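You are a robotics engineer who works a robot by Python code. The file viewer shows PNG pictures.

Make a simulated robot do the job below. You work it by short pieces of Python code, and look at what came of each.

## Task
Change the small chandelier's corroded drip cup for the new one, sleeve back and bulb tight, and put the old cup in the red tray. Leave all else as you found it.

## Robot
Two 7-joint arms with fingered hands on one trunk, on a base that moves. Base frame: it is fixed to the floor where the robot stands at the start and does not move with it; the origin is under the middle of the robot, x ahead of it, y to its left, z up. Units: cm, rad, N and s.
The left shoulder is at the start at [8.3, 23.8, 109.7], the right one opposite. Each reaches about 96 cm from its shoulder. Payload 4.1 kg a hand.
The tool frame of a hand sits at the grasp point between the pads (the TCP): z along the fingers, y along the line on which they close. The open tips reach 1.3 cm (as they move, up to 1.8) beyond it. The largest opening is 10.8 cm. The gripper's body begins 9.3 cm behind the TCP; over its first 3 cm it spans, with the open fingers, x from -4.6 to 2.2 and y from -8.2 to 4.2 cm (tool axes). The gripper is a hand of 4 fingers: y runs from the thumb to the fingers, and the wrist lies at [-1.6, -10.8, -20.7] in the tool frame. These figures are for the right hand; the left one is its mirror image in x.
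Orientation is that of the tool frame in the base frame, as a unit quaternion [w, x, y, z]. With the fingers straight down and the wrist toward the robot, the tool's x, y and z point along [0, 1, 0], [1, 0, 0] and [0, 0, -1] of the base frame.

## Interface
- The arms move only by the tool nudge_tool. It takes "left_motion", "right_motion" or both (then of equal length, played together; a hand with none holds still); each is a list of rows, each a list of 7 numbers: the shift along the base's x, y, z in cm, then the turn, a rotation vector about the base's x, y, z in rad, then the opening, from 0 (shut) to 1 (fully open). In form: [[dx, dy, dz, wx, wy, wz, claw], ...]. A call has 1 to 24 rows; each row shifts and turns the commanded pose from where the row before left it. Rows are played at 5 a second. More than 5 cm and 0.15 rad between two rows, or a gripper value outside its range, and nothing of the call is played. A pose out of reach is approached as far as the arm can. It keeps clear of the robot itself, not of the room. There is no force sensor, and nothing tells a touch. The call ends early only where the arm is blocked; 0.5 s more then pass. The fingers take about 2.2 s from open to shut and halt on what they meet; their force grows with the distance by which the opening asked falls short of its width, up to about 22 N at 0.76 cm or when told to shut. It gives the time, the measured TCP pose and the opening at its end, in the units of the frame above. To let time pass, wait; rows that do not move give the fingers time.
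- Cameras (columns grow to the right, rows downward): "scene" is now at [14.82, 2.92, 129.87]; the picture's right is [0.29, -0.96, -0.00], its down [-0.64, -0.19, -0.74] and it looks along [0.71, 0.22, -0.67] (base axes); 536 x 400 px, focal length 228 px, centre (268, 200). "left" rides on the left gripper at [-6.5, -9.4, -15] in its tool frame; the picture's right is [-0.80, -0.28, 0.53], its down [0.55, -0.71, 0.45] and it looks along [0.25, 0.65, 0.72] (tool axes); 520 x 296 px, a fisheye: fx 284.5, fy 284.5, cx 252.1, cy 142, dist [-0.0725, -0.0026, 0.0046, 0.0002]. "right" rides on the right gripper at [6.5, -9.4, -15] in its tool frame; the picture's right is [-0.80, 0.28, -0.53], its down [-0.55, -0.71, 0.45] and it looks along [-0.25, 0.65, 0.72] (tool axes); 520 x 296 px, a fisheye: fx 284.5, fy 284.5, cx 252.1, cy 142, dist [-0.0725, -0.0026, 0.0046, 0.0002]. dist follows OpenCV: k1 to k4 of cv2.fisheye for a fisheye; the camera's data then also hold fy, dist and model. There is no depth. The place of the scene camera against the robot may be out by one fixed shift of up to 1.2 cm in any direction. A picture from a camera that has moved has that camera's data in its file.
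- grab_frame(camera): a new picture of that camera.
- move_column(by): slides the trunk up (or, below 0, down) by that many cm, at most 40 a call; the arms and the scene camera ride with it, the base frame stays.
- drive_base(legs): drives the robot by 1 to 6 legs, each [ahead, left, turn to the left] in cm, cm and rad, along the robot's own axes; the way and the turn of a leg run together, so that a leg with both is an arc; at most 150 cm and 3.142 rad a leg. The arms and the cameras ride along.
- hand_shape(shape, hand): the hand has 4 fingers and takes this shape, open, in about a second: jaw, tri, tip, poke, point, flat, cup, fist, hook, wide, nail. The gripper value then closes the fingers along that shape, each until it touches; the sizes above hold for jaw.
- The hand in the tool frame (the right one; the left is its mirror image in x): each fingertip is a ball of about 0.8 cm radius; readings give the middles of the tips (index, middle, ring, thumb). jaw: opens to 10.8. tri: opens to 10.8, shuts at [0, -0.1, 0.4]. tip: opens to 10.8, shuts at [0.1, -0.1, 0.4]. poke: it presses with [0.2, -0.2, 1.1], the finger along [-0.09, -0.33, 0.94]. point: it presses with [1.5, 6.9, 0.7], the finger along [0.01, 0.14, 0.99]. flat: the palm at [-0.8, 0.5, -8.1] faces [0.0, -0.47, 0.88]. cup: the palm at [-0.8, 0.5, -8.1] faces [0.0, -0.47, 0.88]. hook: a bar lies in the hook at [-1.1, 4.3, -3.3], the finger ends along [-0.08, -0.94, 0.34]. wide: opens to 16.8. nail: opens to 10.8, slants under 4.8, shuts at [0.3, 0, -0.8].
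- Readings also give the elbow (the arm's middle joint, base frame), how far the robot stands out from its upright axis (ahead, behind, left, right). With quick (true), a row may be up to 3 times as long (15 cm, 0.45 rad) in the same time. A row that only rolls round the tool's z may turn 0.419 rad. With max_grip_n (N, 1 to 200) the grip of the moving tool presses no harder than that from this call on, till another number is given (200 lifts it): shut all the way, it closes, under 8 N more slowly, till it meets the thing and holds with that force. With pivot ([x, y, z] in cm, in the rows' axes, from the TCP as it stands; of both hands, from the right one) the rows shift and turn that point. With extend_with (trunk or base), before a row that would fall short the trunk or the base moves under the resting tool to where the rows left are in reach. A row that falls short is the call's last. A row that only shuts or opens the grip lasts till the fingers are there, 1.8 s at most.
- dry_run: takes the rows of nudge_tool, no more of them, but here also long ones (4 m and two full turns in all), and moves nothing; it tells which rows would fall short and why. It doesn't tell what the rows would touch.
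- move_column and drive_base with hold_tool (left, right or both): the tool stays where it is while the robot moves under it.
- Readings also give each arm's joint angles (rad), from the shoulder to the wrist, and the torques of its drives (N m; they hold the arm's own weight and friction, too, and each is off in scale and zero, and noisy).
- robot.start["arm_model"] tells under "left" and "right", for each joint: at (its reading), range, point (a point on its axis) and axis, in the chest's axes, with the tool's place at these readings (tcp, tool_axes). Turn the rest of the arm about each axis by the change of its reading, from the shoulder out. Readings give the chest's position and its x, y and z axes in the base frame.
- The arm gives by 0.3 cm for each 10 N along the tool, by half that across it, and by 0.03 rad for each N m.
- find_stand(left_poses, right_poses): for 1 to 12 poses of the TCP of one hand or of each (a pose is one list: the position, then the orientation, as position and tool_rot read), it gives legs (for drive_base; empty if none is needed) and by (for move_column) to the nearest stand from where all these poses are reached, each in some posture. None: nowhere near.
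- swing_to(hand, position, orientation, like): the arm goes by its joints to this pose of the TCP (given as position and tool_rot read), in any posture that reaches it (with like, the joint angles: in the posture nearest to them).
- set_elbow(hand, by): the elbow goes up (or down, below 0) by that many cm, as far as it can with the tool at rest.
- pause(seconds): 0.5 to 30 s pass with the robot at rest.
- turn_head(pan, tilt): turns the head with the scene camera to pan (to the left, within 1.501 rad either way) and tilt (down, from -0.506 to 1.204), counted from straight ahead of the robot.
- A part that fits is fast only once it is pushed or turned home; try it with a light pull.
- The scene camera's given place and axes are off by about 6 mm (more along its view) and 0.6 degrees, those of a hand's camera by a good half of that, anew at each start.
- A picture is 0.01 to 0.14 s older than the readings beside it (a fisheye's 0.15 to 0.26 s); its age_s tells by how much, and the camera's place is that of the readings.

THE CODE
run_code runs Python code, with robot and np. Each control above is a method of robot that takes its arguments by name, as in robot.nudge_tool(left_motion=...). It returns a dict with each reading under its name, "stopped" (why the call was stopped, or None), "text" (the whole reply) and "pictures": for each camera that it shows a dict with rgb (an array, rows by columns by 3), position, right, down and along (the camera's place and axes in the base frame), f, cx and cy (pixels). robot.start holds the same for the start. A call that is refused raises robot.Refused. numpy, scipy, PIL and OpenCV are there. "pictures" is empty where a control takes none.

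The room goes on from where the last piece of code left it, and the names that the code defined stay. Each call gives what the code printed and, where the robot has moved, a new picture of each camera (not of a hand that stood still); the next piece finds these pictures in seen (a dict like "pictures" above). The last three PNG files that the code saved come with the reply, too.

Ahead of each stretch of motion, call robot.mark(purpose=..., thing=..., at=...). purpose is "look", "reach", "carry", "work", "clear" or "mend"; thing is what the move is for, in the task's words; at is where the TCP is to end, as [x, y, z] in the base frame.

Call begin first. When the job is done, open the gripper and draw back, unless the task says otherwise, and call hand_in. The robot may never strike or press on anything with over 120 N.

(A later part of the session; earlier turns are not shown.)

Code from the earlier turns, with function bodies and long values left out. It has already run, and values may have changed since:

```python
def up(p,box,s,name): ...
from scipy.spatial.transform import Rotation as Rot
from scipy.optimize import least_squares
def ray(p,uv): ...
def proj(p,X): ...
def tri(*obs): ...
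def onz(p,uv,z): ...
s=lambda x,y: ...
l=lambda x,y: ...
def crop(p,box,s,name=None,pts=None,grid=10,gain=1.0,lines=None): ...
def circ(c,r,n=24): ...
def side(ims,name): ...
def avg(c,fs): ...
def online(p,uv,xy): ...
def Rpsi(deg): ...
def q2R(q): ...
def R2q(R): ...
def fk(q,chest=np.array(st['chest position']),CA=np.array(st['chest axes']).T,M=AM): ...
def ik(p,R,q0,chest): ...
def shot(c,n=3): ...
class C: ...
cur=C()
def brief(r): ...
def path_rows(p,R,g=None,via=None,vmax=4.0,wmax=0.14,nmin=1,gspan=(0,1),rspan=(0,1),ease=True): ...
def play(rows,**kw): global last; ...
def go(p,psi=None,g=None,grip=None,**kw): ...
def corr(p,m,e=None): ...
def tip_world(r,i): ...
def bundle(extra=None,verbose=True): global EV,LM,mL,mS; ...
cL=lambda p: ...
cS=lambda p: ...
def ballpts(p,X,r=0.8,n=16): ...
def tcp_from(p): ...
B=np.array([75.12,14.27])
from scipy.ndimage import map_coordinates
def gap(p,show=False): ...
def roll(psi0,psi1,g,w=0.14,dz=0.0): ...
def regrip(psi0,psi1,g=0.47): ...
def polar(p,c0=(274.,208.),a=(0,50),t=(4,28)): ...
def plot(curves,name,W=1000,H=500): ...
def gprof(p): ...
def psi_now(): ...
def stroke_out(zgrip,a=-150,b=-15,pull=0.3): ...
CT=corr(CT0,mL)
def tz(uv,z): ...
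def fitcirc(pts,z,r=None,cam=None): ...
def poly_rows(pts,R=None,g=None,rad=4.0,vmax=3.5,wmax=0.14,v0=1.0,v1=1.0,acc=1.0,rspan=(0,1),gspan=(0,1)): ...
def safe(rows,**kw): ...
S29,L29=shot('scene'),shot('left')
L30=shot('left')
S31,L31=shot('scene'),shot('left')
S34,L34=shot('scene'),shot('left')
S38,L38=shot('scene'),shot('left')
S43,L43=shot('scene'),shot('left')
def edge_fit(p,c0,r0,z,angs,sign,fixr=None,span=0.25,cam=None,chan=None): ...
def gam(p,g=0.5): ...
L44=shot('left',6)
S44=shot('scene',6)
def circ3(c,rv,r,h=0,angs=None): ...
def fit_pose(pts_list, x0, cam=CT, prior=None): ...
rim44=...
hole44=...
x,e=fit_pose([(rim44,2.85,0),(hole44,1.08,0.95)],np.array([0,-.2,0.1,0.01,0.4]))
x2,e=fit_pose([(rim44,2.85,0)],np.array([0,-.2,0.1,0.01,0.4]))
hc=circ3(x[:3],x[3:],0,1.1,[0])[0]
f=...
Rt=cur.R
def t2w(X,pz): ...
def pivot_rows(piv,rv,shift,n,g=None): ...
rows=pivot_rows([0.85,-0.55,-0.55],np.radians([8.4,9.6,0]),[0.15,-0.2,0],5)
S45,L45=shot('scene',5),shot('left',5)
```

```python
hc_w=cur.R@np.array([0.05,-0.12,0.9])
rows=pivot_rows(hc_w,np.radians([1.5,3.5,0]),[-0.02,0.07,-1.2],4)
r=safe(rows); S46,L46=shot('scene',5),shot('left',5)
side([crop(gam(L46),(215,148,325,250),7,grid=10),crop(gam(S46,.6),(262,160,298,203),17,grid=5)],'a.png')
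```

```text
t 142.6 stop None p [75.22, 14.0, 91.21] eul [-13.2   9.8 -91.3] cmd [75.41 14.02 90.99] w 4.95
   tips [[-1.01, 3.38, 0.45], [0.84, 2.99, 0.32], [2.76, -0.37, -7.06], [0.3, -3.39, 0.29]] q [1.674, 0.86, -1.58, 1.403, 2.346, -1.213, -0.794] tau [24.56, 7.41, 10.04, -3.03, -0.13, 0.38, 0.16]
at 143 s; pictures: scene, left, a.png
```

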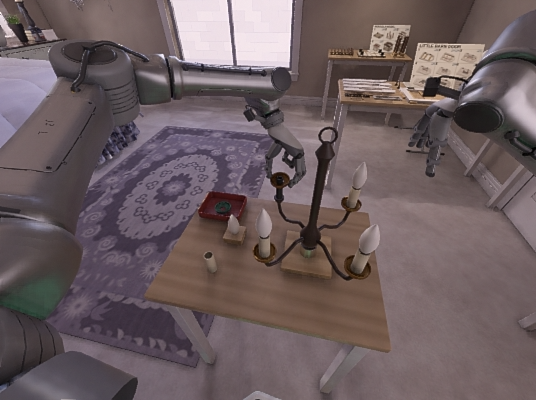

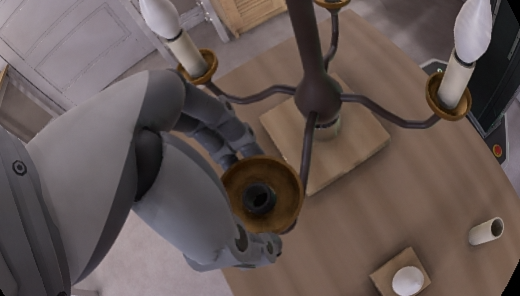

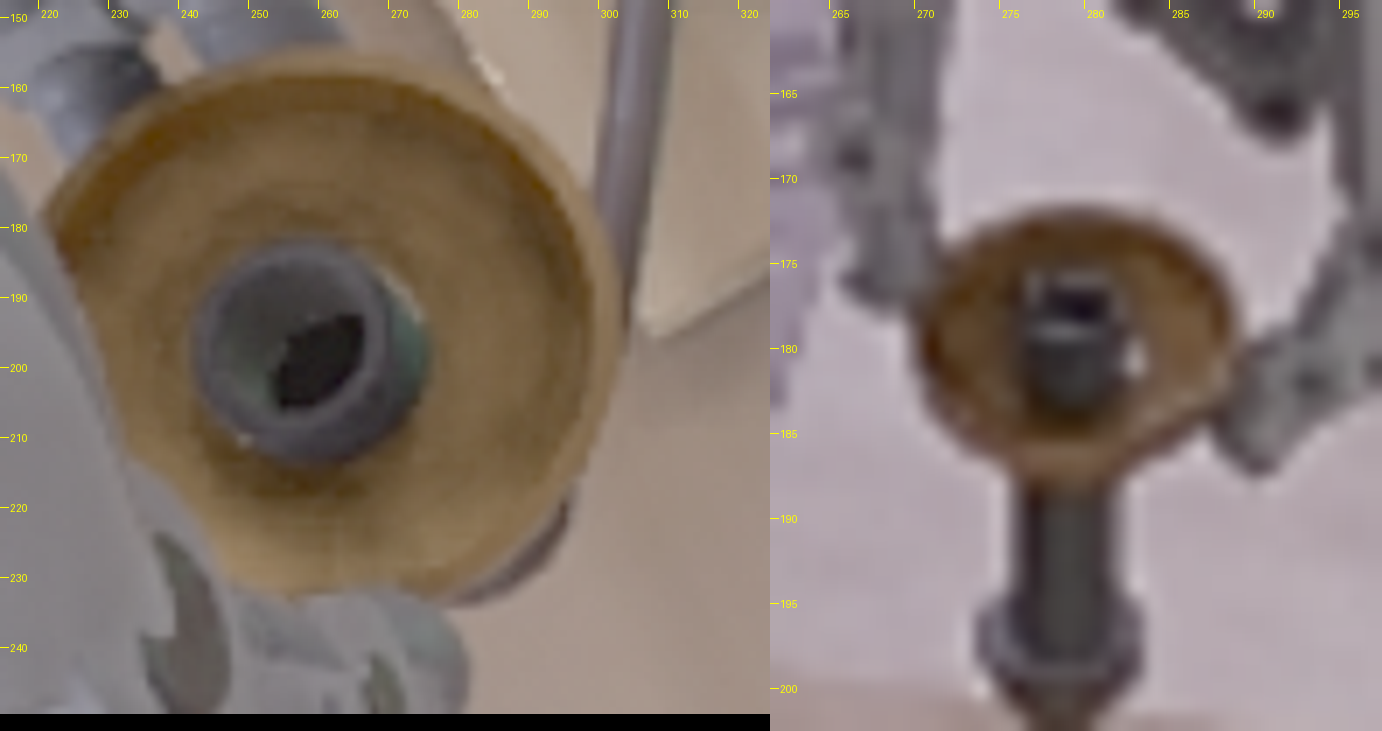

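```python
robot.mark(purpose="carry",thing="new drip cup down onto its seat",at=[75.3,14.05,85.8])
r=safe(poly_rows([[cur.p[0],cur.p[1]+0.05,86.1]],v0=0.5,v1=0.5,acc=0.3,vmax=1.0)); S47,L47=shot('scene',5),shot('left',5)
side([crop(gam(L47),(195,130,325,250),6,grid=10),crop(gam(S47,.6),(258,158,302,208),15,grid=5)],'a.png')
```

```text
t 144.4 stop None p [75.15, 14.09, 86.41] eul [-13.2   9.9 -91.2] cmd [75.41 14.07 86.1 ] w 4.93
   tips [[-1.01, 3.42, 0.39], [0.84, 2.99, 0.32], [2.76, -0.37, -7.06], [0.29, -3.33, 0.29]] q [1.634, 0.833, -1.632, 1.398, 2.34, -1.141, -0.834] tau [25.49, 8.48, 9.9, -2.37, -0.33, 0.52, 0.14]
at 144 s; pictures: scene, left, a.png
```

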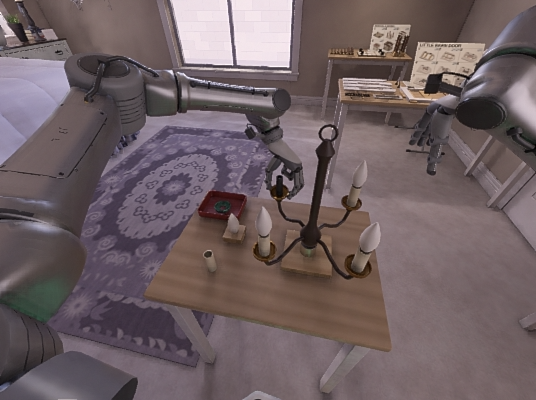

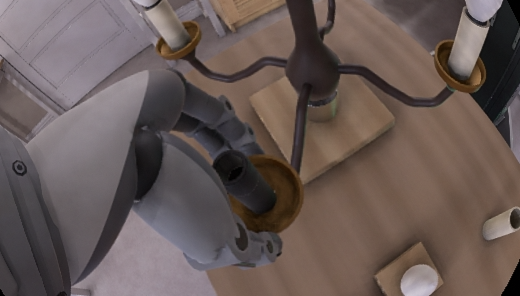

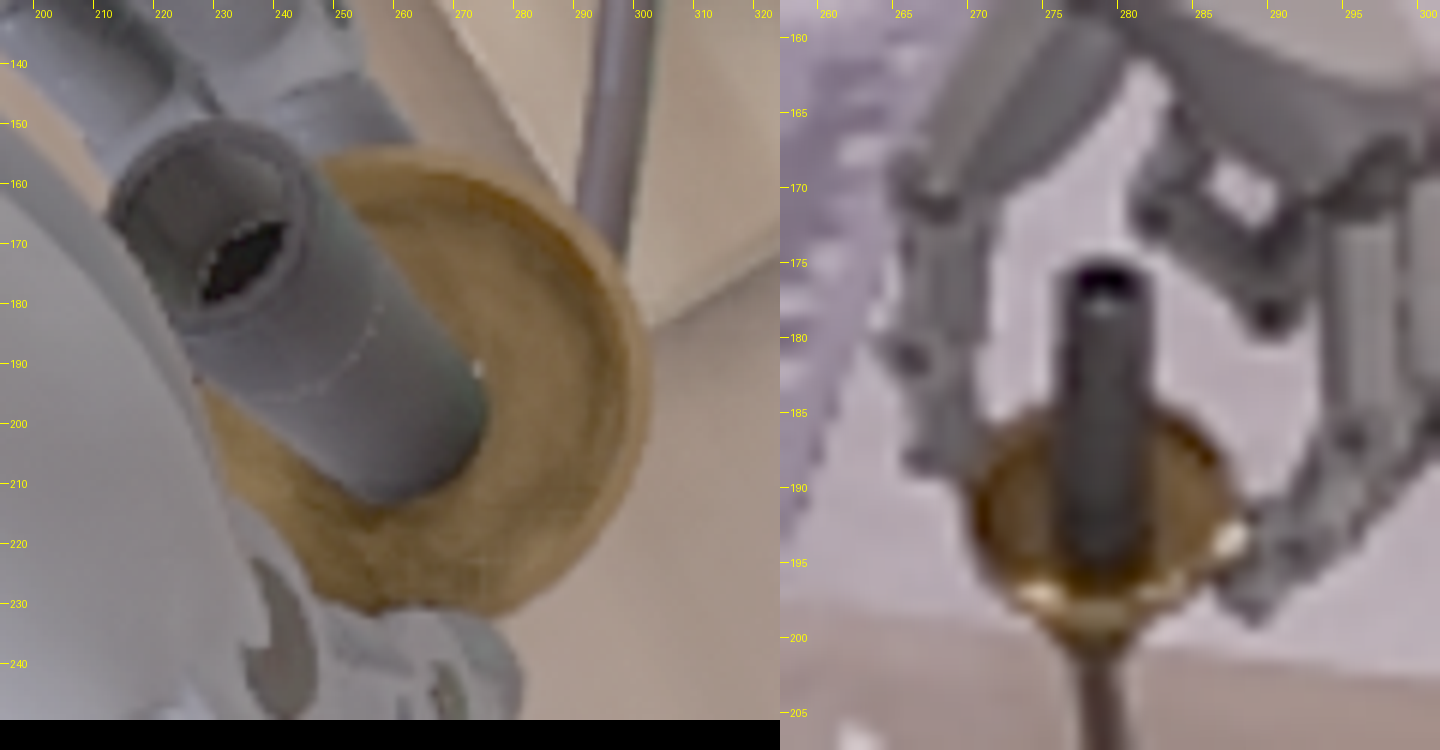

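```python
r=play([[0,0,-0.4,0,0,0,0],[0,0,-0.28,0,0,0,0]])
robot.mark(purpose="clear",thing="new drip cup",at=[75.1,14.3,96])
r=play([[0,0,0,0,0,0,0.7]]); S48,L48=shot('scene',5),shot('left',5)
side([crop(gam(L48),(195,130,325,250),6,grid=10),crop(gam(S48,.6),(258,158,302,208),15,grid=5,pts=proj(cS(S48),circ([*B,85.8],2.85,16)))],'a.png')
```

```text
t 145.1 stop None p [75.27, 14.02, 85.71] eul [-13.2   9.9 -91.2] cmd [75.41 14.07 85.42] w 4.91
   tips [[-1.01, 3.42, 0.39], [0.96, 3.12, 0.4], [2.76, -0.37, -7.06], [0.29, -3.33, 0.29]] q [1.623, 0.827, -1.63, 1.396, 2.334, -1.136, -0.836] tau [23.87, 7.2, 9.16, -2.5, -0.22, 0.14, 0.1]
t 146.7 stop None p [75.39, 14.11, 85.61] eul [-13.2   9.9 -91.2] cmd [75.41 14.07 85.42] w 7.68
   tips [[-0.99, 4.63, 0.39], [0.95, 4.49, 0.54], [2.67, -0.76, -5.97], [0.44, -4.67, 0.3]] q [1.623, 0.827, -1.63, 1.396, 2.334, -1.134, -0.836] tau [25.03, 8.15, 9.37, -2.4, -0.08, 0.09, 0.12]
at 147 s; pictures: scene, left, a.png
```

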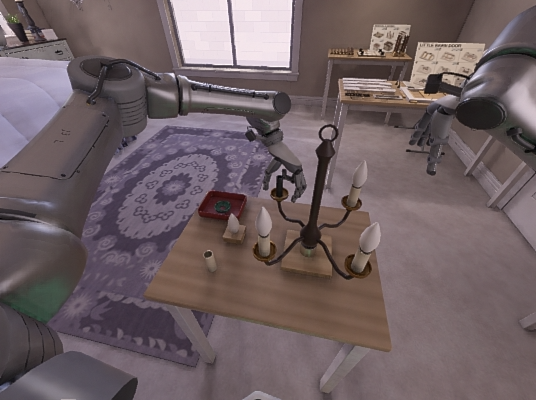

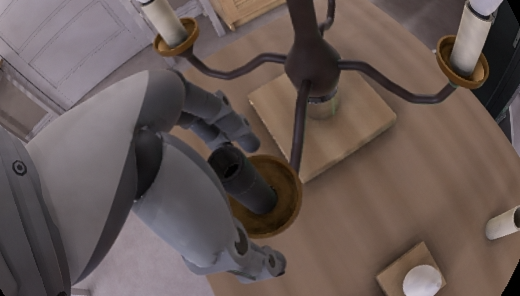

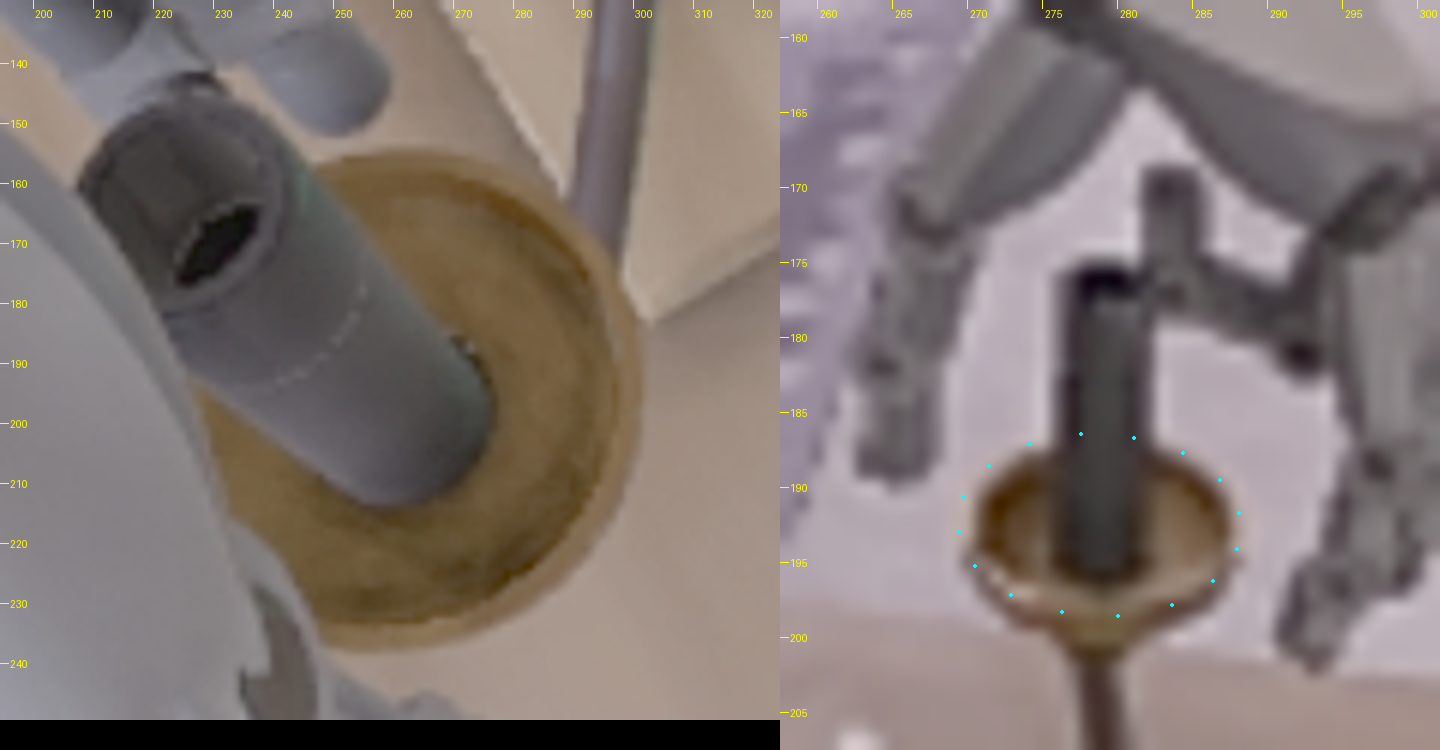

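```python
print('parked top',edge_fit(L34,(0.05,-.2),1.08,-0.85,np.arange(0,360,12),1,span=.15)[:3])
print('first grasp',edge_fit(L29,(0.15,-.1),1.05,-0.85,np.arange(0,360,12),1,span=.15)[:3])
print('held',edge_fit(L31,(0.1,-.05),1.08,-0.85,np.r_[np.arange(0,270,12)],1,span=.15)[:3])
robot.mark(purpose="reach",thing="sleeve",at=[52.85,28.05,78.2])
rows=poly_rows([[75.3,14.2,97.5],[66,24,96],[53,28.1,88],[53,28.1,77.9]],-90,0.44,rad=[3,5,4],rspan=(.12,.6),gspan=(.3,.7),v0=0.8,v1=0.6)
print((cur.p+np.cumsum(rows[:,:3],0)).round(1))
r=safe(rows); S49,L49=shot('scene'),shot('left')
e=edge_fit(L49,(0.05,-.1),1.08,-0.85,np.arange(0,360,12),1,span=.2); print(e[:3])
crop(L49,(215,150,325,250),7,'a.png',gain=1.5,grid=10,pts=e[3])
```

```text
parked top (array([ 0.1, -0.3]), np.float64(1.058), 0.016)
first grasp (array([ 0.16, -0.13]), np.float64(1.068), 0.023)
held (array([ 0.09, -0.11]), np.float64(1.077), 0.036)
[[75.4 14.1 86.2]
 [75.4 14.1 87.9]
 [75.4 14.1 90.5]
 [75.3 14.2 93.8]
 [74.7 14.9 96.8]
 [72.4 17.2 97. ]
 [70.2 19.6 96.7]
 [67.8 21.9 96.2]
 [65.3 23.8 95.3]
 [62.6 25.1 93.9]
 [59.9 25.9 92.2]
 [57.1 26.8 90.6]
 [54.6 27.6 88.6]
 [53.2 28.  85.7]
 [53.  28.1 82.4]
 [53.  28.1 80. ]
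 [53.  28.1 78.5]
 [53.  28.1 77.9]]
t 150.6 stop None p [52.96, 28.27, 78.16] eul [ -0.1   0.  -89.8] cmd [53.  28.1 77.9] w 4.76
   tips [[-0.89, 3.14, 0.39], [0.95, 3.08, 0.45], [2.64, -0.79, -5.84], [0.25, -3.24, 0.31]] q [1.422, 1.552, -1.819, 2.323, 2.004, -0.553, -0.937] tau [12.77, 6.83, 7.69, 0.53, -0.26, 0.44, 0.15]
(array([-0.16, -0.26]), np.float64(1.041), 0.014)
at 151 s; pictures: scene, left, a.png
```

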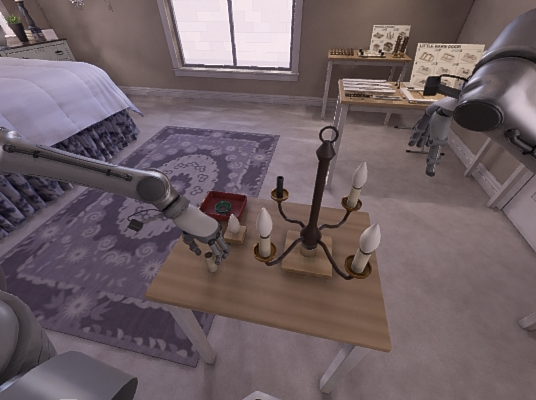

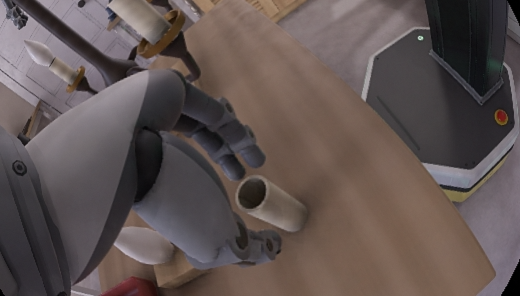

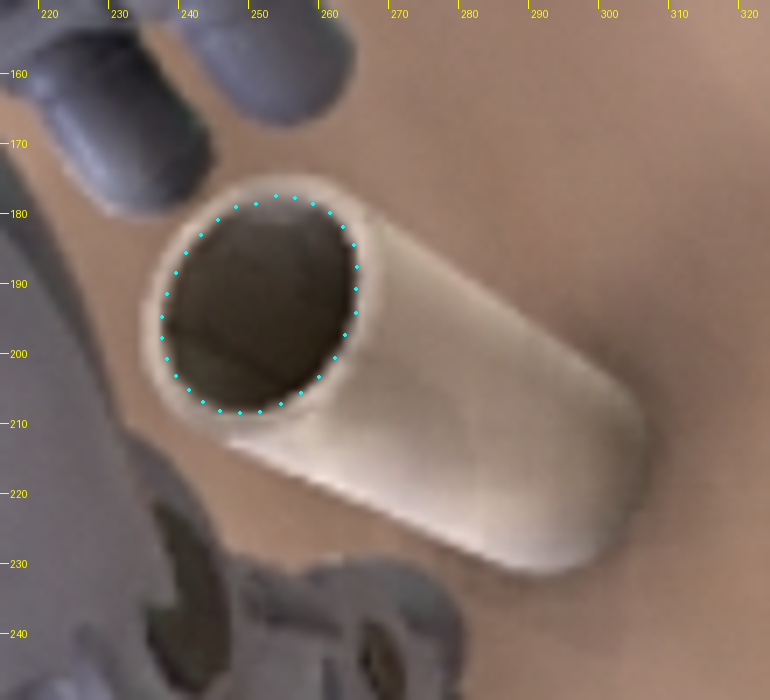

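```python
r=play([[-0.22,0.1,0,0,0,0,0.38],[0,0,0,0,0,0,0.35]]); L50=shot('left')
e=edge_fit(L50,(0.05,-.1),1.06,-0.85,np.arange(0,270,12),1,span=.2); print(e[:3])
if np.hypot(e[0][0]-.09,e[0][1]+.11)<0.15:
    r=play([[0,0,0,0,0,0,0]],max_grip_n=8); L51=shot('left')
    e=edge_fit(L51,(0.05,-.1),1.06,-0.85,np.arange(0,270,12),1,span=.2); print(e[:3])
    side([crop(x,(225,160,325,250),7,gain=1.5,grid=10) for x in (L31,L51)],'a.png')
```

```text
t 151.5 stop None p [52.65, 28.23, 78.25] eul [  0.    0.1 -89.8] cmd [52.78 28.2  77.9 ] w 3.91
   tips [[-0.86, 2.67, 0.33], [1.0, 2.72, 0.44], [2.73, -0.78, -6.01], [0.16, -2.75, 0.36]] q [1.419, 1.557, -1.822, 2.33, 1.995, -0.55, -0.934] tau [13.16, 6.11, 8.19, 0.18, -0.13, 0.36, 0.15]
(array([0.2, 0. ]), np.float64(1.059), 0.038)
at 152 s; pictures: scene, left
```

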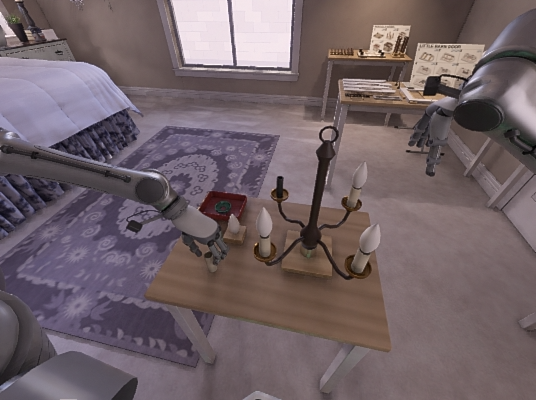

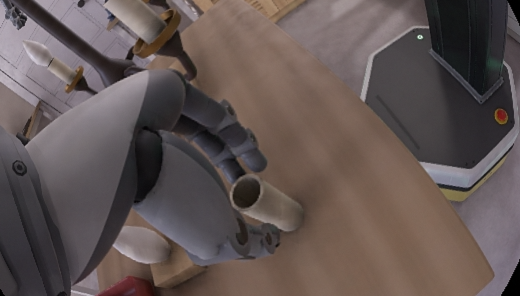

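```python
r=play([[0,0,0,0,0,0,0]],max_grip_n=8); L51=shot('left')
e=edge_fit(L51,(0.05,-.1),1.06,-0.85,np.arange(0,270,12),1,span=.2); print(e[:3])
side([crop(x,(225,160,325,250),7,gain=1.5,grid=10) for x in (L31,L51)],'a.png')
```

```text
t 153.5 stop None p [52.68, 28.18, 78.25] eul [  0.    0.1 -89.8] cmd [52.78 28.2  77.9 ] w 1.82
   tips [[-0.83, 1.54, 0.47], [0.94, 1.68, 0.41], [2.69, -0.63, -6.79], [0.14, -1.92, 0.25]] q [1.421, 1.555, -1.822, 2.33, 1.993, -0.548, -0.93] tau [13.62, 6.0, 7.73, 0.4, -0.2, 0.39, 0.18]
(array([ 0.1 , -0.22]), np.float64(1.074), 0.039)
at 154 s; pictures: scene, left, a.png
```

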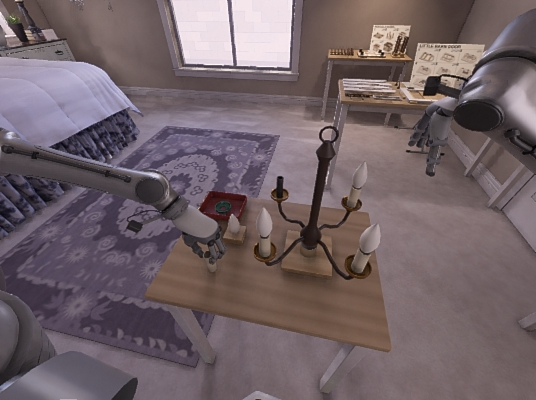

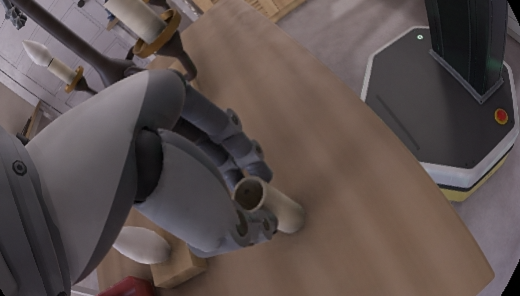

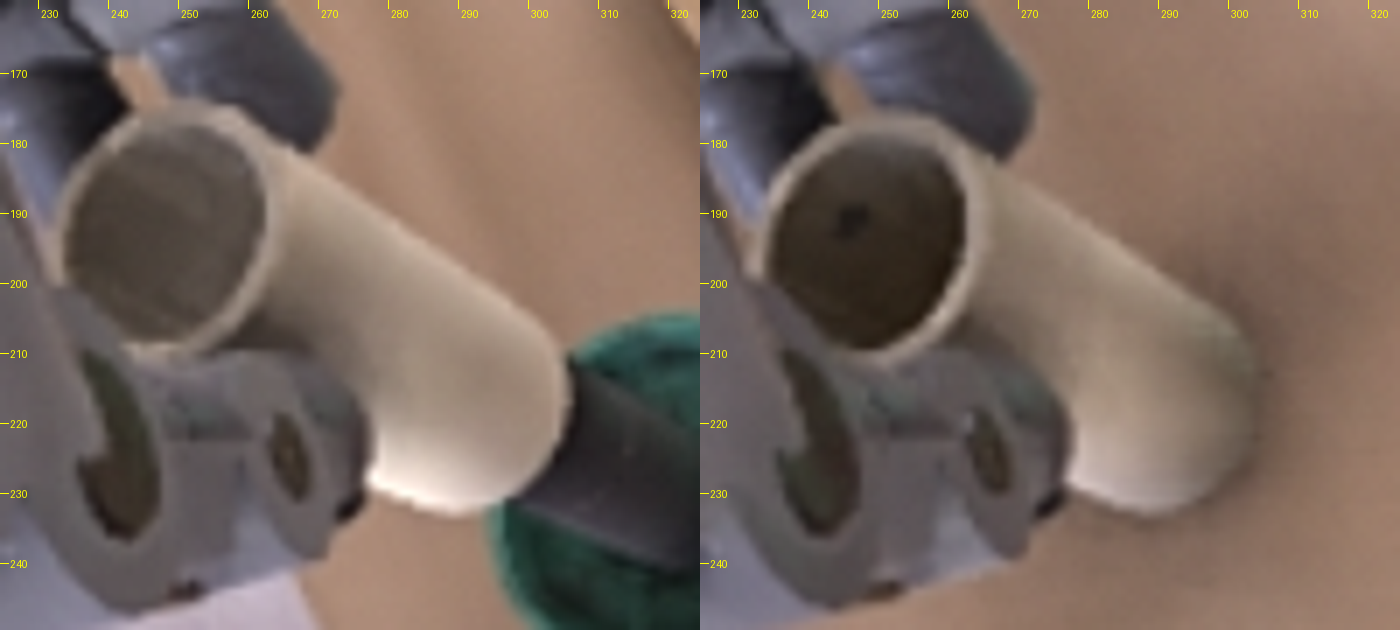

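```python
robot.mark(purpose="carry",thing="sleeve back over the socket",at=[75.15,14.25,90.8])
B2=np.array([75.17,14.23])
rows=poly_rows([[*cur.p[:2],89],[66,23.5,100.3],[*B2,100.8],[*B2,98.15]],-90,rad=[4,5,1.5],v0=0.7,v1=0.5)
print((cur.p+np.cumsum(rows[:,:3],0)).round(1))
r=safe(rows); S52,L52=shot('scene',6),shot('left',6)
side([crop(gam(x,.7),(260,190,335,260),9,grid=5) for x in (L31,L52)],'a.png')
side([crop(gam(x,.7),(266,146,294,202),18,grid=5) for x in (S31,S52)],'b.png')
print(tcp_from(L52)[0])
```

```text
[[ 52.8  28.2  78.6]
 [ 52.8  28.2  80.2]
 [ 52.8  28.2  82.8]
 [ 52.9  28.2  86.2]
 [ 53.9  27.8  89.4]
 [ 56.1  27.   91.8]
 [ 58.6  26.1  94. ]
 [ 61.1  25.2  96.1]
 [ 63.6  24.3  98.2]
 [ 66.2  22.8  99.7]
 [ 68.8  20.7 100.4]
 [ 71.2  18.3 100.6]
 [ 73.6  15.9 100.7]
 [ 75.1  14.3 100.1]
 [ 75.2  14.2  98.6]
 [ 75.2  14.2  98.2]]
t 157.9 stop None p [74.87, 14.21, 98.36] eul [  0.    0.1 -89.8] cmd [75.17 14.23 98.15] w 1.83
   tips [[-0.87, 1.52, 0.44], [0.89, 1.6, 0.37], [2.84, -0.44, -7.15], [0.14, -1.92, 0.25]] q [1.733, 1.063, -1.525, 1.635, 2.349, -1.005, -0.831] tau [22.35, 6.6, 10.27, -3.03, -0.21, 0.42, 0.16]
[74.89 14.24 98.35]
at 158 s; pictures: scene, left, a.png, b.png
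```

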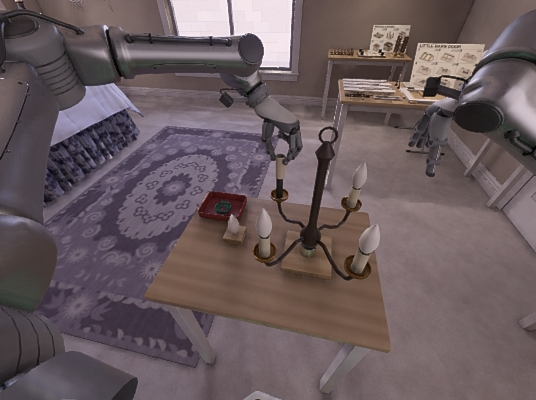

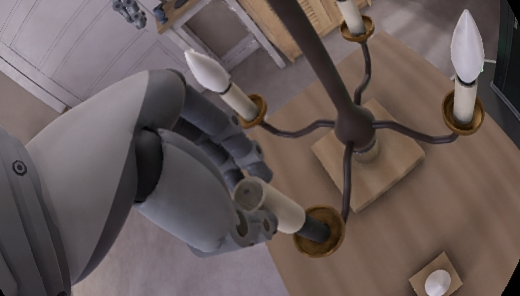

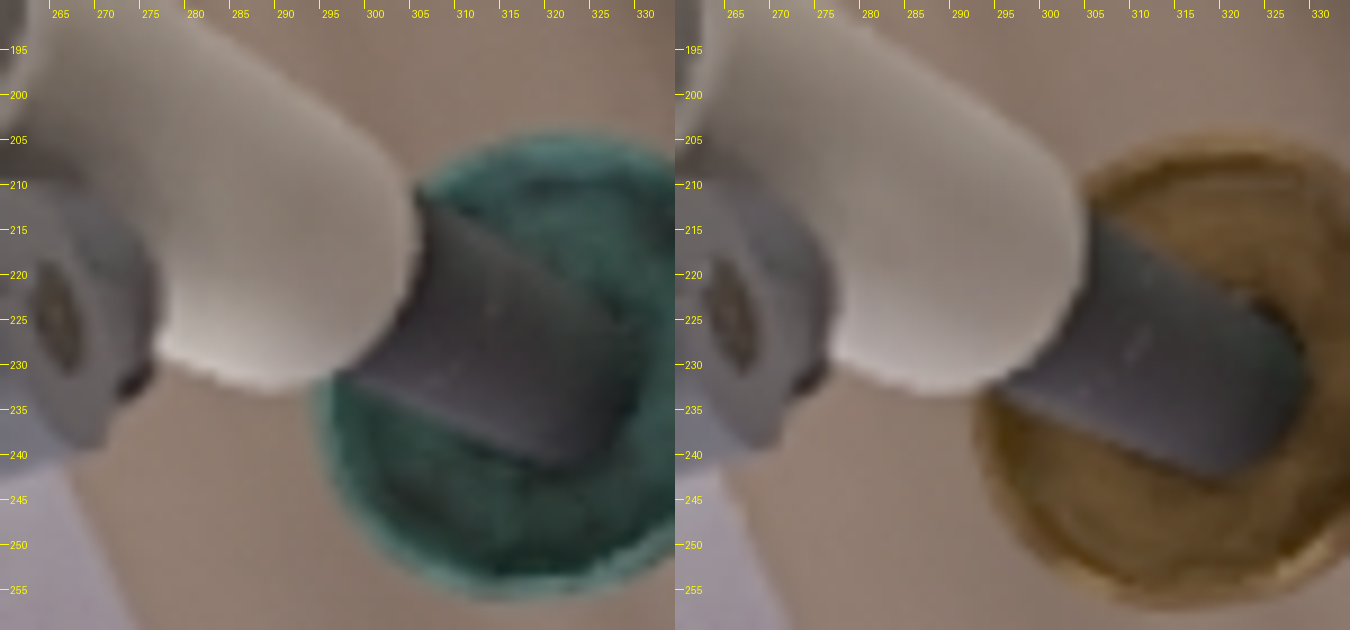

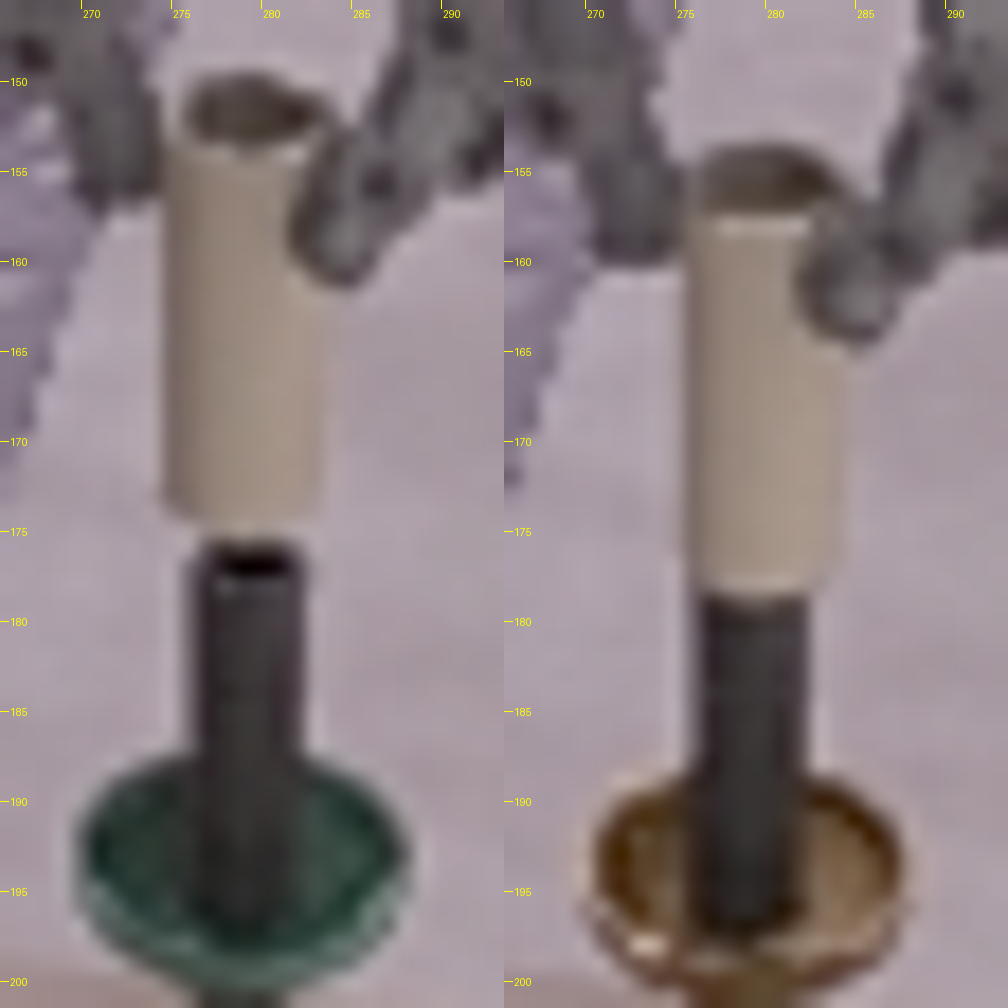

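```python
def cyl_edges(p,cam,xy,zs,r,span=0.45,sides=(-1,1),chan=None):
    img=p['rgb'].astype(float); xy=np.array(xy,float); v=xy-cam['position'][:2]; D=np.linalg.norm(v); v/=D; n=np.array([v[1],-v[0]]); out={}; px=[]
    for sgn in sides:
        E=[]
        for z in zs:
            t=sgn*r+np.linspace(-span,span,61); X=np.c_[xy+t[:,None]*n,np.full(61,z)]; uv=proj(cam,X)
            pr=np.stack([map_coordinates(img[...,k],[uv[:,1],uv[:,0]],order=3) for k in range(3)],1)
            if chan is not None: g=np.abs(np.gradient(pr@np.array(chan)))
            else: g=np.linalg.norm(np.gradient(pr,axis=0),axis=1)
            i=g.argmax(); w=np.clip(g-0.6*g[i],0,None); w[np.abs(np.arange(61)-i)>15]=0
            te=(w*t).sum()/w.sum(); E.append(te); px.append(proj(cam,[*(xy+te*n),z])[0])
        out[sgn]=np.array(E)
    return n,out,np.array(px)
def rep(name,res):
    n,o,px=res; print(name,'n',n.round(2),{k:(round(np.median(v),3),round(v.std(),3)) for k,v in o.items()},'mid',round(np.mean([np.median(v) for v in o.values()]),3),'r',round((np.median(o[1])-np.median(o[-1]))/2,3) if len(o)==2 else None); return px
def sleeve_check(S_,L_,ztcp):
    cs=cS(S_); zb=ztcp-6.1
    a=rep('S sleeve',cyl_edges(S_,cs,B,np.arange(zb+.5,zb+2.2,.15),1.27,chan=[1,0,-1]))
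    a2=rep('S sleeve rgb',cyl_edges(S_,cs,B,np.arange(zb+.5,zb+2.2,.15),1.27))
    b=rep('S socket',cyl_edges(S_,cs,B,np.arange(88.5,90.7,.15),0.95))
    zs=ztcp-91.7
    c=rep('L sleeve',cyl_edges(L_,CT,(0.1,-.1),np.arange(4.6,6.0,.1),1.27,span=.3))
    d=rep('L socket',cyl_edges(L_,CT,(0.1,-.1),np.arange(8.8,11.5,.15),0.95,span=.3))
    return [crop(gam(L_,.7),(260,190,335,260),9,grid=5,pts=np.r_[c,d]),crop(gam(S_,.7),(266,160,294,195),18,grid=5,pts=np.r_[a,b])]
sleeve_check(S31,L31,99.05); print()
side(sleeve_check(S52,L52,98.36),'a.png')
```

```text
S sleeve n [ 0.23 -0.97] {-1: (np.float64(-1.397), np.float64(0.044)), 1: (np.float64(1.064), np.float64(0.023))} mid -0.166 r 1.23
S sleeve rgb n [ 0.23 -0.97] {-1: (np.float64(-1.454), np.float64(0.008)), 1: (np.float64(1.062), np.float64(0.018))} mid -0.196 r 1.258
S socket n [ 0.23 -0.97] {-1: (np.float64(-0.982), np.float64(0.016)), 1: (np.float64(0.951), np.float64(0.017))} mid -0.015 r 0.966
L sleeve n [ 0.82 -0.57] {-1: (np.float64(-1.302), np.float64(0.01)), 1: (np.float64(1.375), np.float64(0.013))} mid 0.037 r 1.338
L socket n [ 0.82 -0.57] {-1: (np.float64(-1.13), np.float64(0.112)), 1: (np.float64(0.904), np.float64(0.015))} mid -0.113 r 1.017

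S sleeve n [ 0.23 -0.97] {-1: (np.float64(-1.138), np.float64(0.02)), 1: (np.float64(1.367), np.float64(0.032))} mid 0.114 r 1.252
S sleeve rgb n [ 0.23 -0.97] {-1: (np.float64(-1.182), np.float64(0.009)), 1: (np.float64(1.385), np.float64(0.013))} mid 0.101 r 1.284
S socket n [ 0.23 -0.97] {-1: (np.float64(-0.991), np.float64(0.015)), 1: (np.float64(0.967), np.float64(0.017))} mid -0.012 r 0.979
L sleeve n [ 0.82 -0.57] {-1: (np.float64(-1.223), np.float64(0.006)), 1: (np.float64(1.428), np.float64(0.015))} mid 0.102 r 1.325
L socket n [ 0.82 -0.57] {-1: (np.float64(-0.904), np.float64(0.065)), 1: (np.float64(1.148), np.float64(0.015))} mid 0.122 r 1.026
at 158 s; pictures: a.png
```

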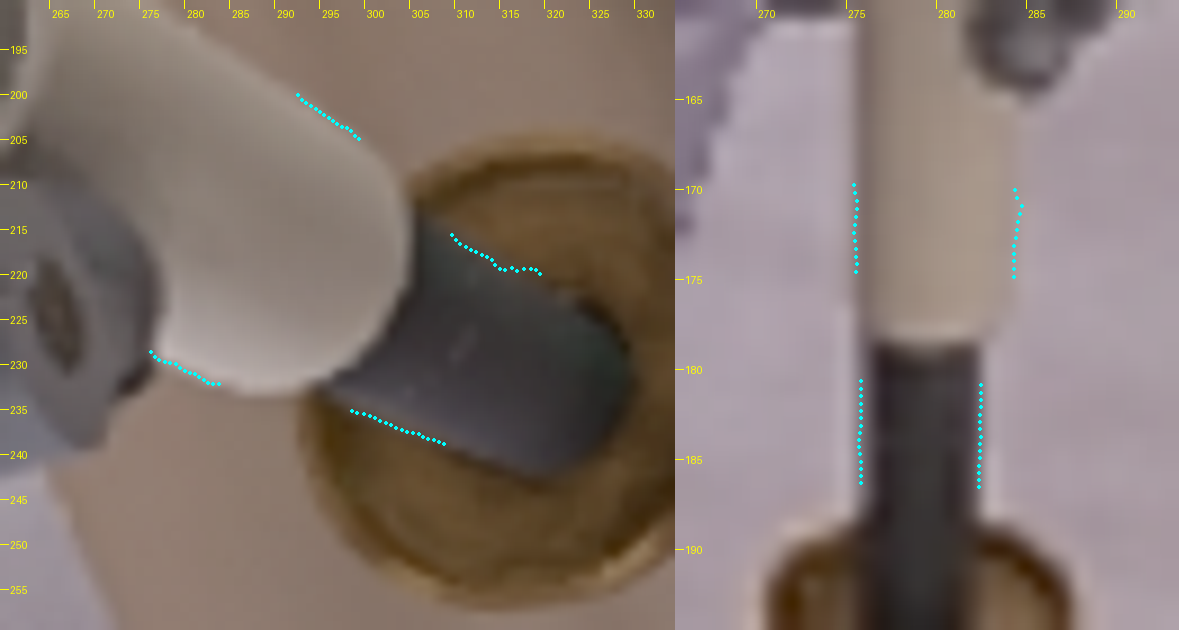

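```python
r=play([[-0.03,0.09,-0.3,0,0,0,0],[0,0,0,0,0,0,0]]); S53,L53=shot('scene',6),shot('left',6)
side(sleeve_check(S53,L53,98.06),'a.png')
```

```text
t 158.8 stop None p [74.85, 14.27, 98.14] eul [  0.    0.1 -89.8] cmd [75.14 14.32 97.85] w 1.83
   tips [[-0.87, 1.52, 0.44], [0.89, 1.6, 0.37], [2.84, -0.44, -7.15], [0.14, -1.92, 0.25]] q [1.728, 1.063, -1.525, 1.637, 2.346, -1.004, -0.833] tau [22.93, 6.78, 10.39, -2.87, -0.23, 0.43, 0.21]
S sleeve n [ 0.23 -0.97] {-1: (np.float64(-1.318), np.float64(0.028)), 1: (np.float64(1.205), np.float64(0.052))} mid -0.057 r 1.262
S sleeve rgb n [ 0.23 -0.97] {-1: (np.float64(-1.376), np.float64(0.009)), 1: (np.float64(1.229), np.float64(0.054))} mid -0.074 r 1.303
S socket n [ 0.23 -0.97] {-1: (np.float64(-0.989), np.float64(0.014)), 1: (np.float64(0.961), np.float64(0.017))} mid -0.014 r 0.975
L sleeve n [ 0.82 -0.57] {-1: (np.float64(-1.222), np.float64(0.008)), 1: (np.float64(1.428), np.float64(0.014))} mid 0.103 r 1.325
L socket n [ 0.82 -0.57] {-1: (np.float64(-0.949), np.float64(0.075)), 1: (np.float64(1.029), np.float64(0.006))} mid 0.04 r 0.989
at 159 s; pictures: scene, a.png
```

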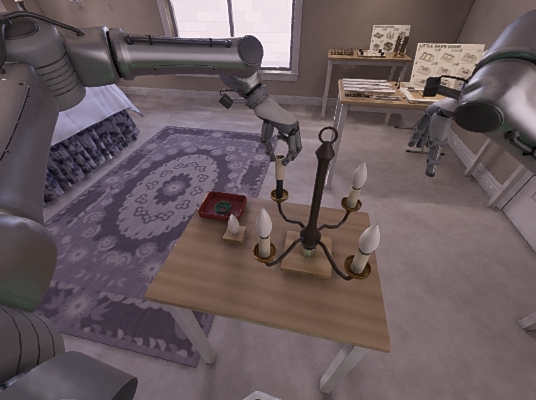

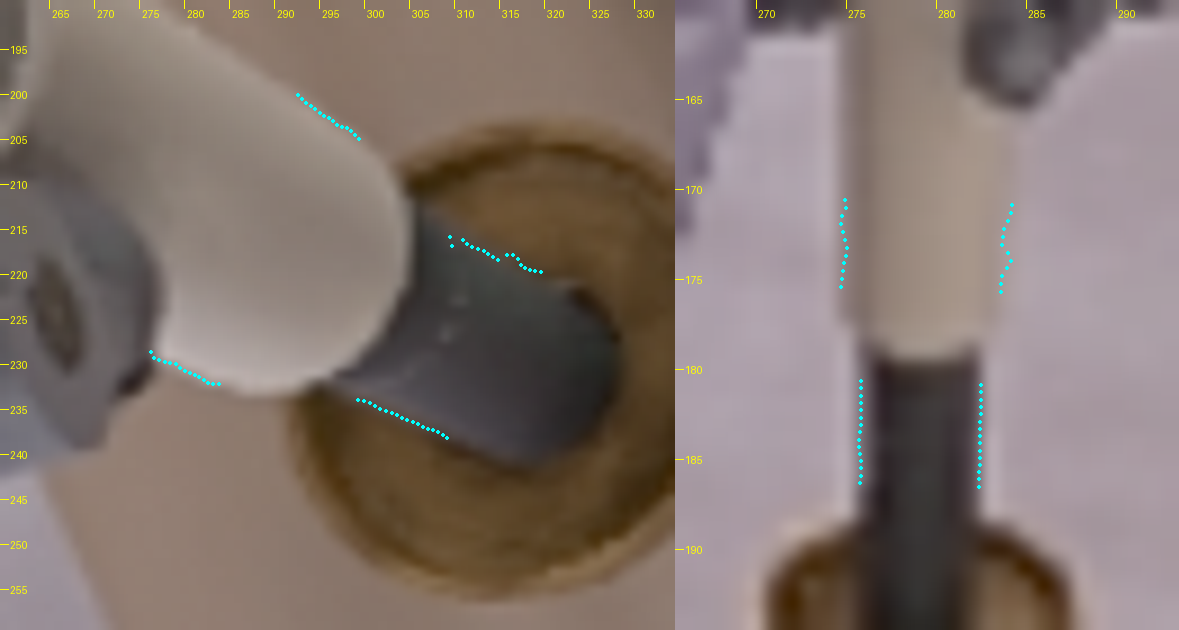

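```python
r=play([[0,-0.02,-0.3,0,0,0,0],[0,0,-0.35,0,0,0,0],[0,0,-0.35,0,0,0,0]]); S54,L54=shot('scene',4),shot('left',4)
side([crop(gam(x,.7),(225,160,335,260),6,grid=10) for x in (L53,L54)],'a.png')
crop(gam(S54,.7),(262,146,298,202),16,'b.png',grid=5)
```

```text
t 159.9 stop None p [74.8, 14.34, 97.04] eul [  0.    0.1 -89.8] cmd [75.14 14.3  96.85] w 1.83
   tips [[-0.87, 1.52, 0.44], [0.89, 1.6, 0.37], [2.84, -0.44, -7.15], [0.14, -1.92, 0.25]] q [1.714, 1.063, -1.527, 1.646, 2.335, -0.988, -0.834] tau [22.2, 5.72, 10.69, -3.38, -0.2, 0.35, 0.1]
at 160 s; pictures: scene, left, a.png, b.png
```

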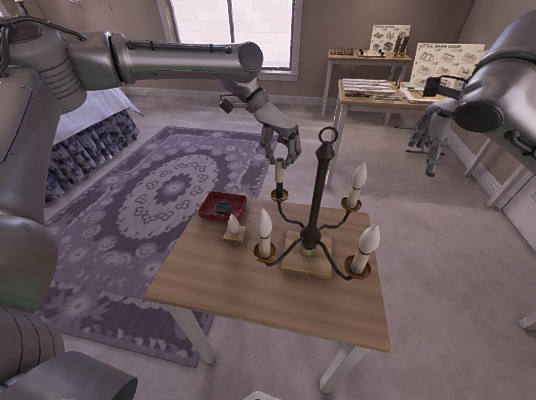

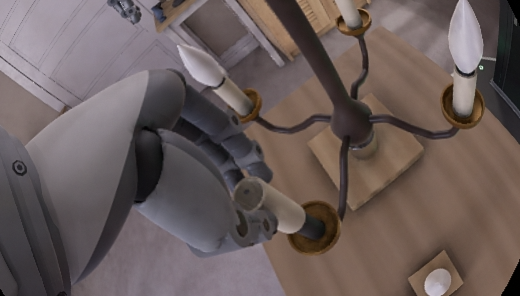

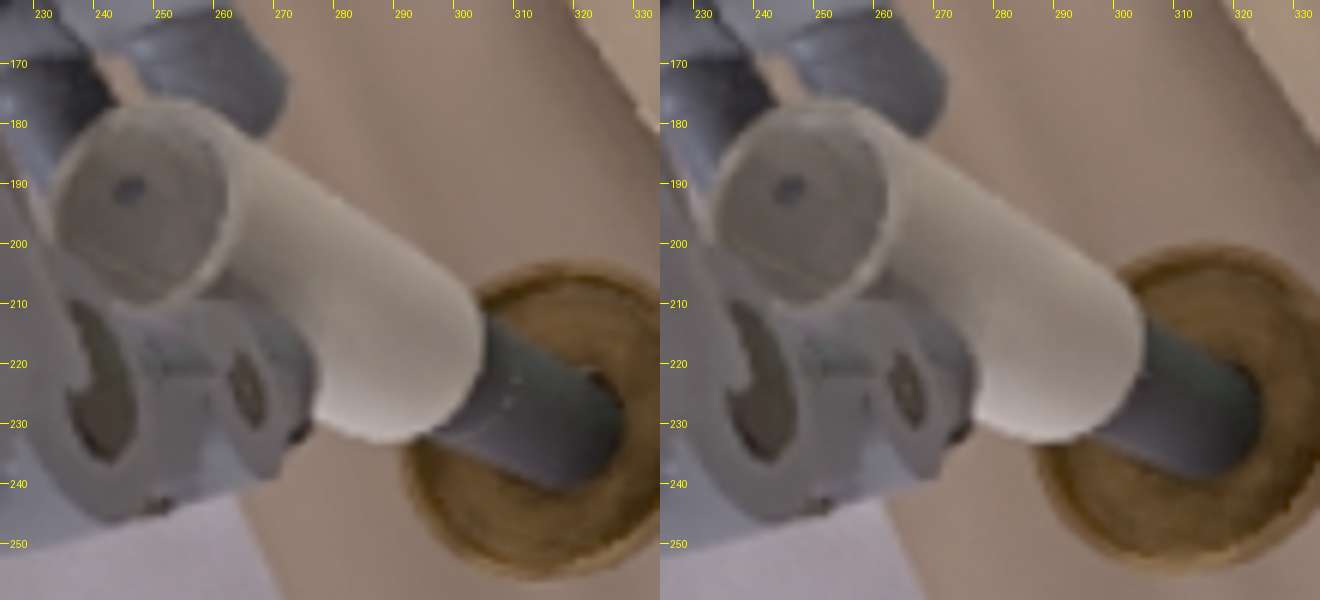

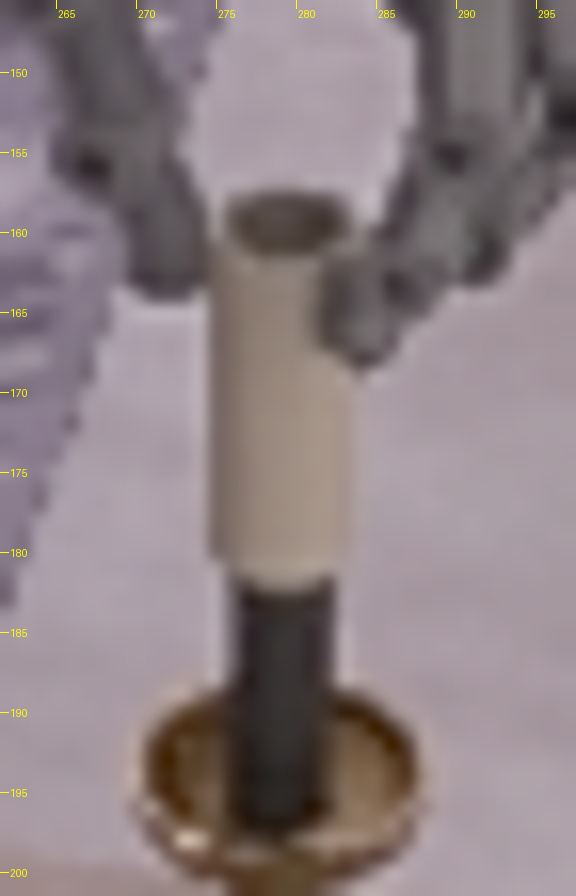

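```python
r=play(poly_rows([[75.15,14.26,90.58]],v0=0.7,v1=0.35,acc=0.4,vmax=1.4)); L55=shot('left')
side([crop(gam(x,.7),(220,160,330,255),6,grid=10) for x in (L30,L55)],'a.png')
e=edge_fit(L55,(0.05,-.1),1.06,-0.85,np.arange(0,270,12),1,span=.2); print(e[:3])
robot.mark(purpose="clear",thing="sleeve",at=[75.1,14.3,96])
r=play([[0,0,0,0,0,0,0.46]]); S56,L56=shot('scene'),shot('left')
side([crop(gam(x,.7),(220,160,330,255),6,grid=10) for x in (L29,L56)],'b.png')
side([crop(gam(x,.7),(262,165,298,205),16,grid=5) for x in (S29,S56)],'c.png')
```

```text
t 161.8 stop None p [74.98, 14.24, 90.84] eul [  0.    0.1 -89.8] cmd [75.15 14.26 90.58] w 1.85
   tips [[-0.87, 1.52, 0.44], [0.89, 1.6, 0.37], [2.84, -0.44, -7.15], [0.14, -1.92, 0.25]] q [1.649, 1.031, -1.585, 1.662, 2.304, -0.887, -0.876] tau [21.55, 6.67, 9.24, -2.34, -0.18, 0.33, 0.14]
(array([ 0.13, -0.2 ]), np.float64(1.065), 0.034)
t 163.3 stop None p [74.87, 14.25, 90.83] eul [  0.    0.1 -89.8] cmd [75.15 14.26 90.58] w 4.76
   tips [[-0.95, 3.17, 0.49], [0.87, 3.2, 0.48], [2.65, -0.84, -5.97], [0.28, -3.27, 0.29]] q [1.648, 1.031, -1.585, 1.662, 2.304, -0.885, -0.876] tau [22.87, 7.39, 10.18, -2.51, -0.17, 0.42, 0.15]
at 163 s; pictures: scene, left, a.png, b.png, c.png
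```

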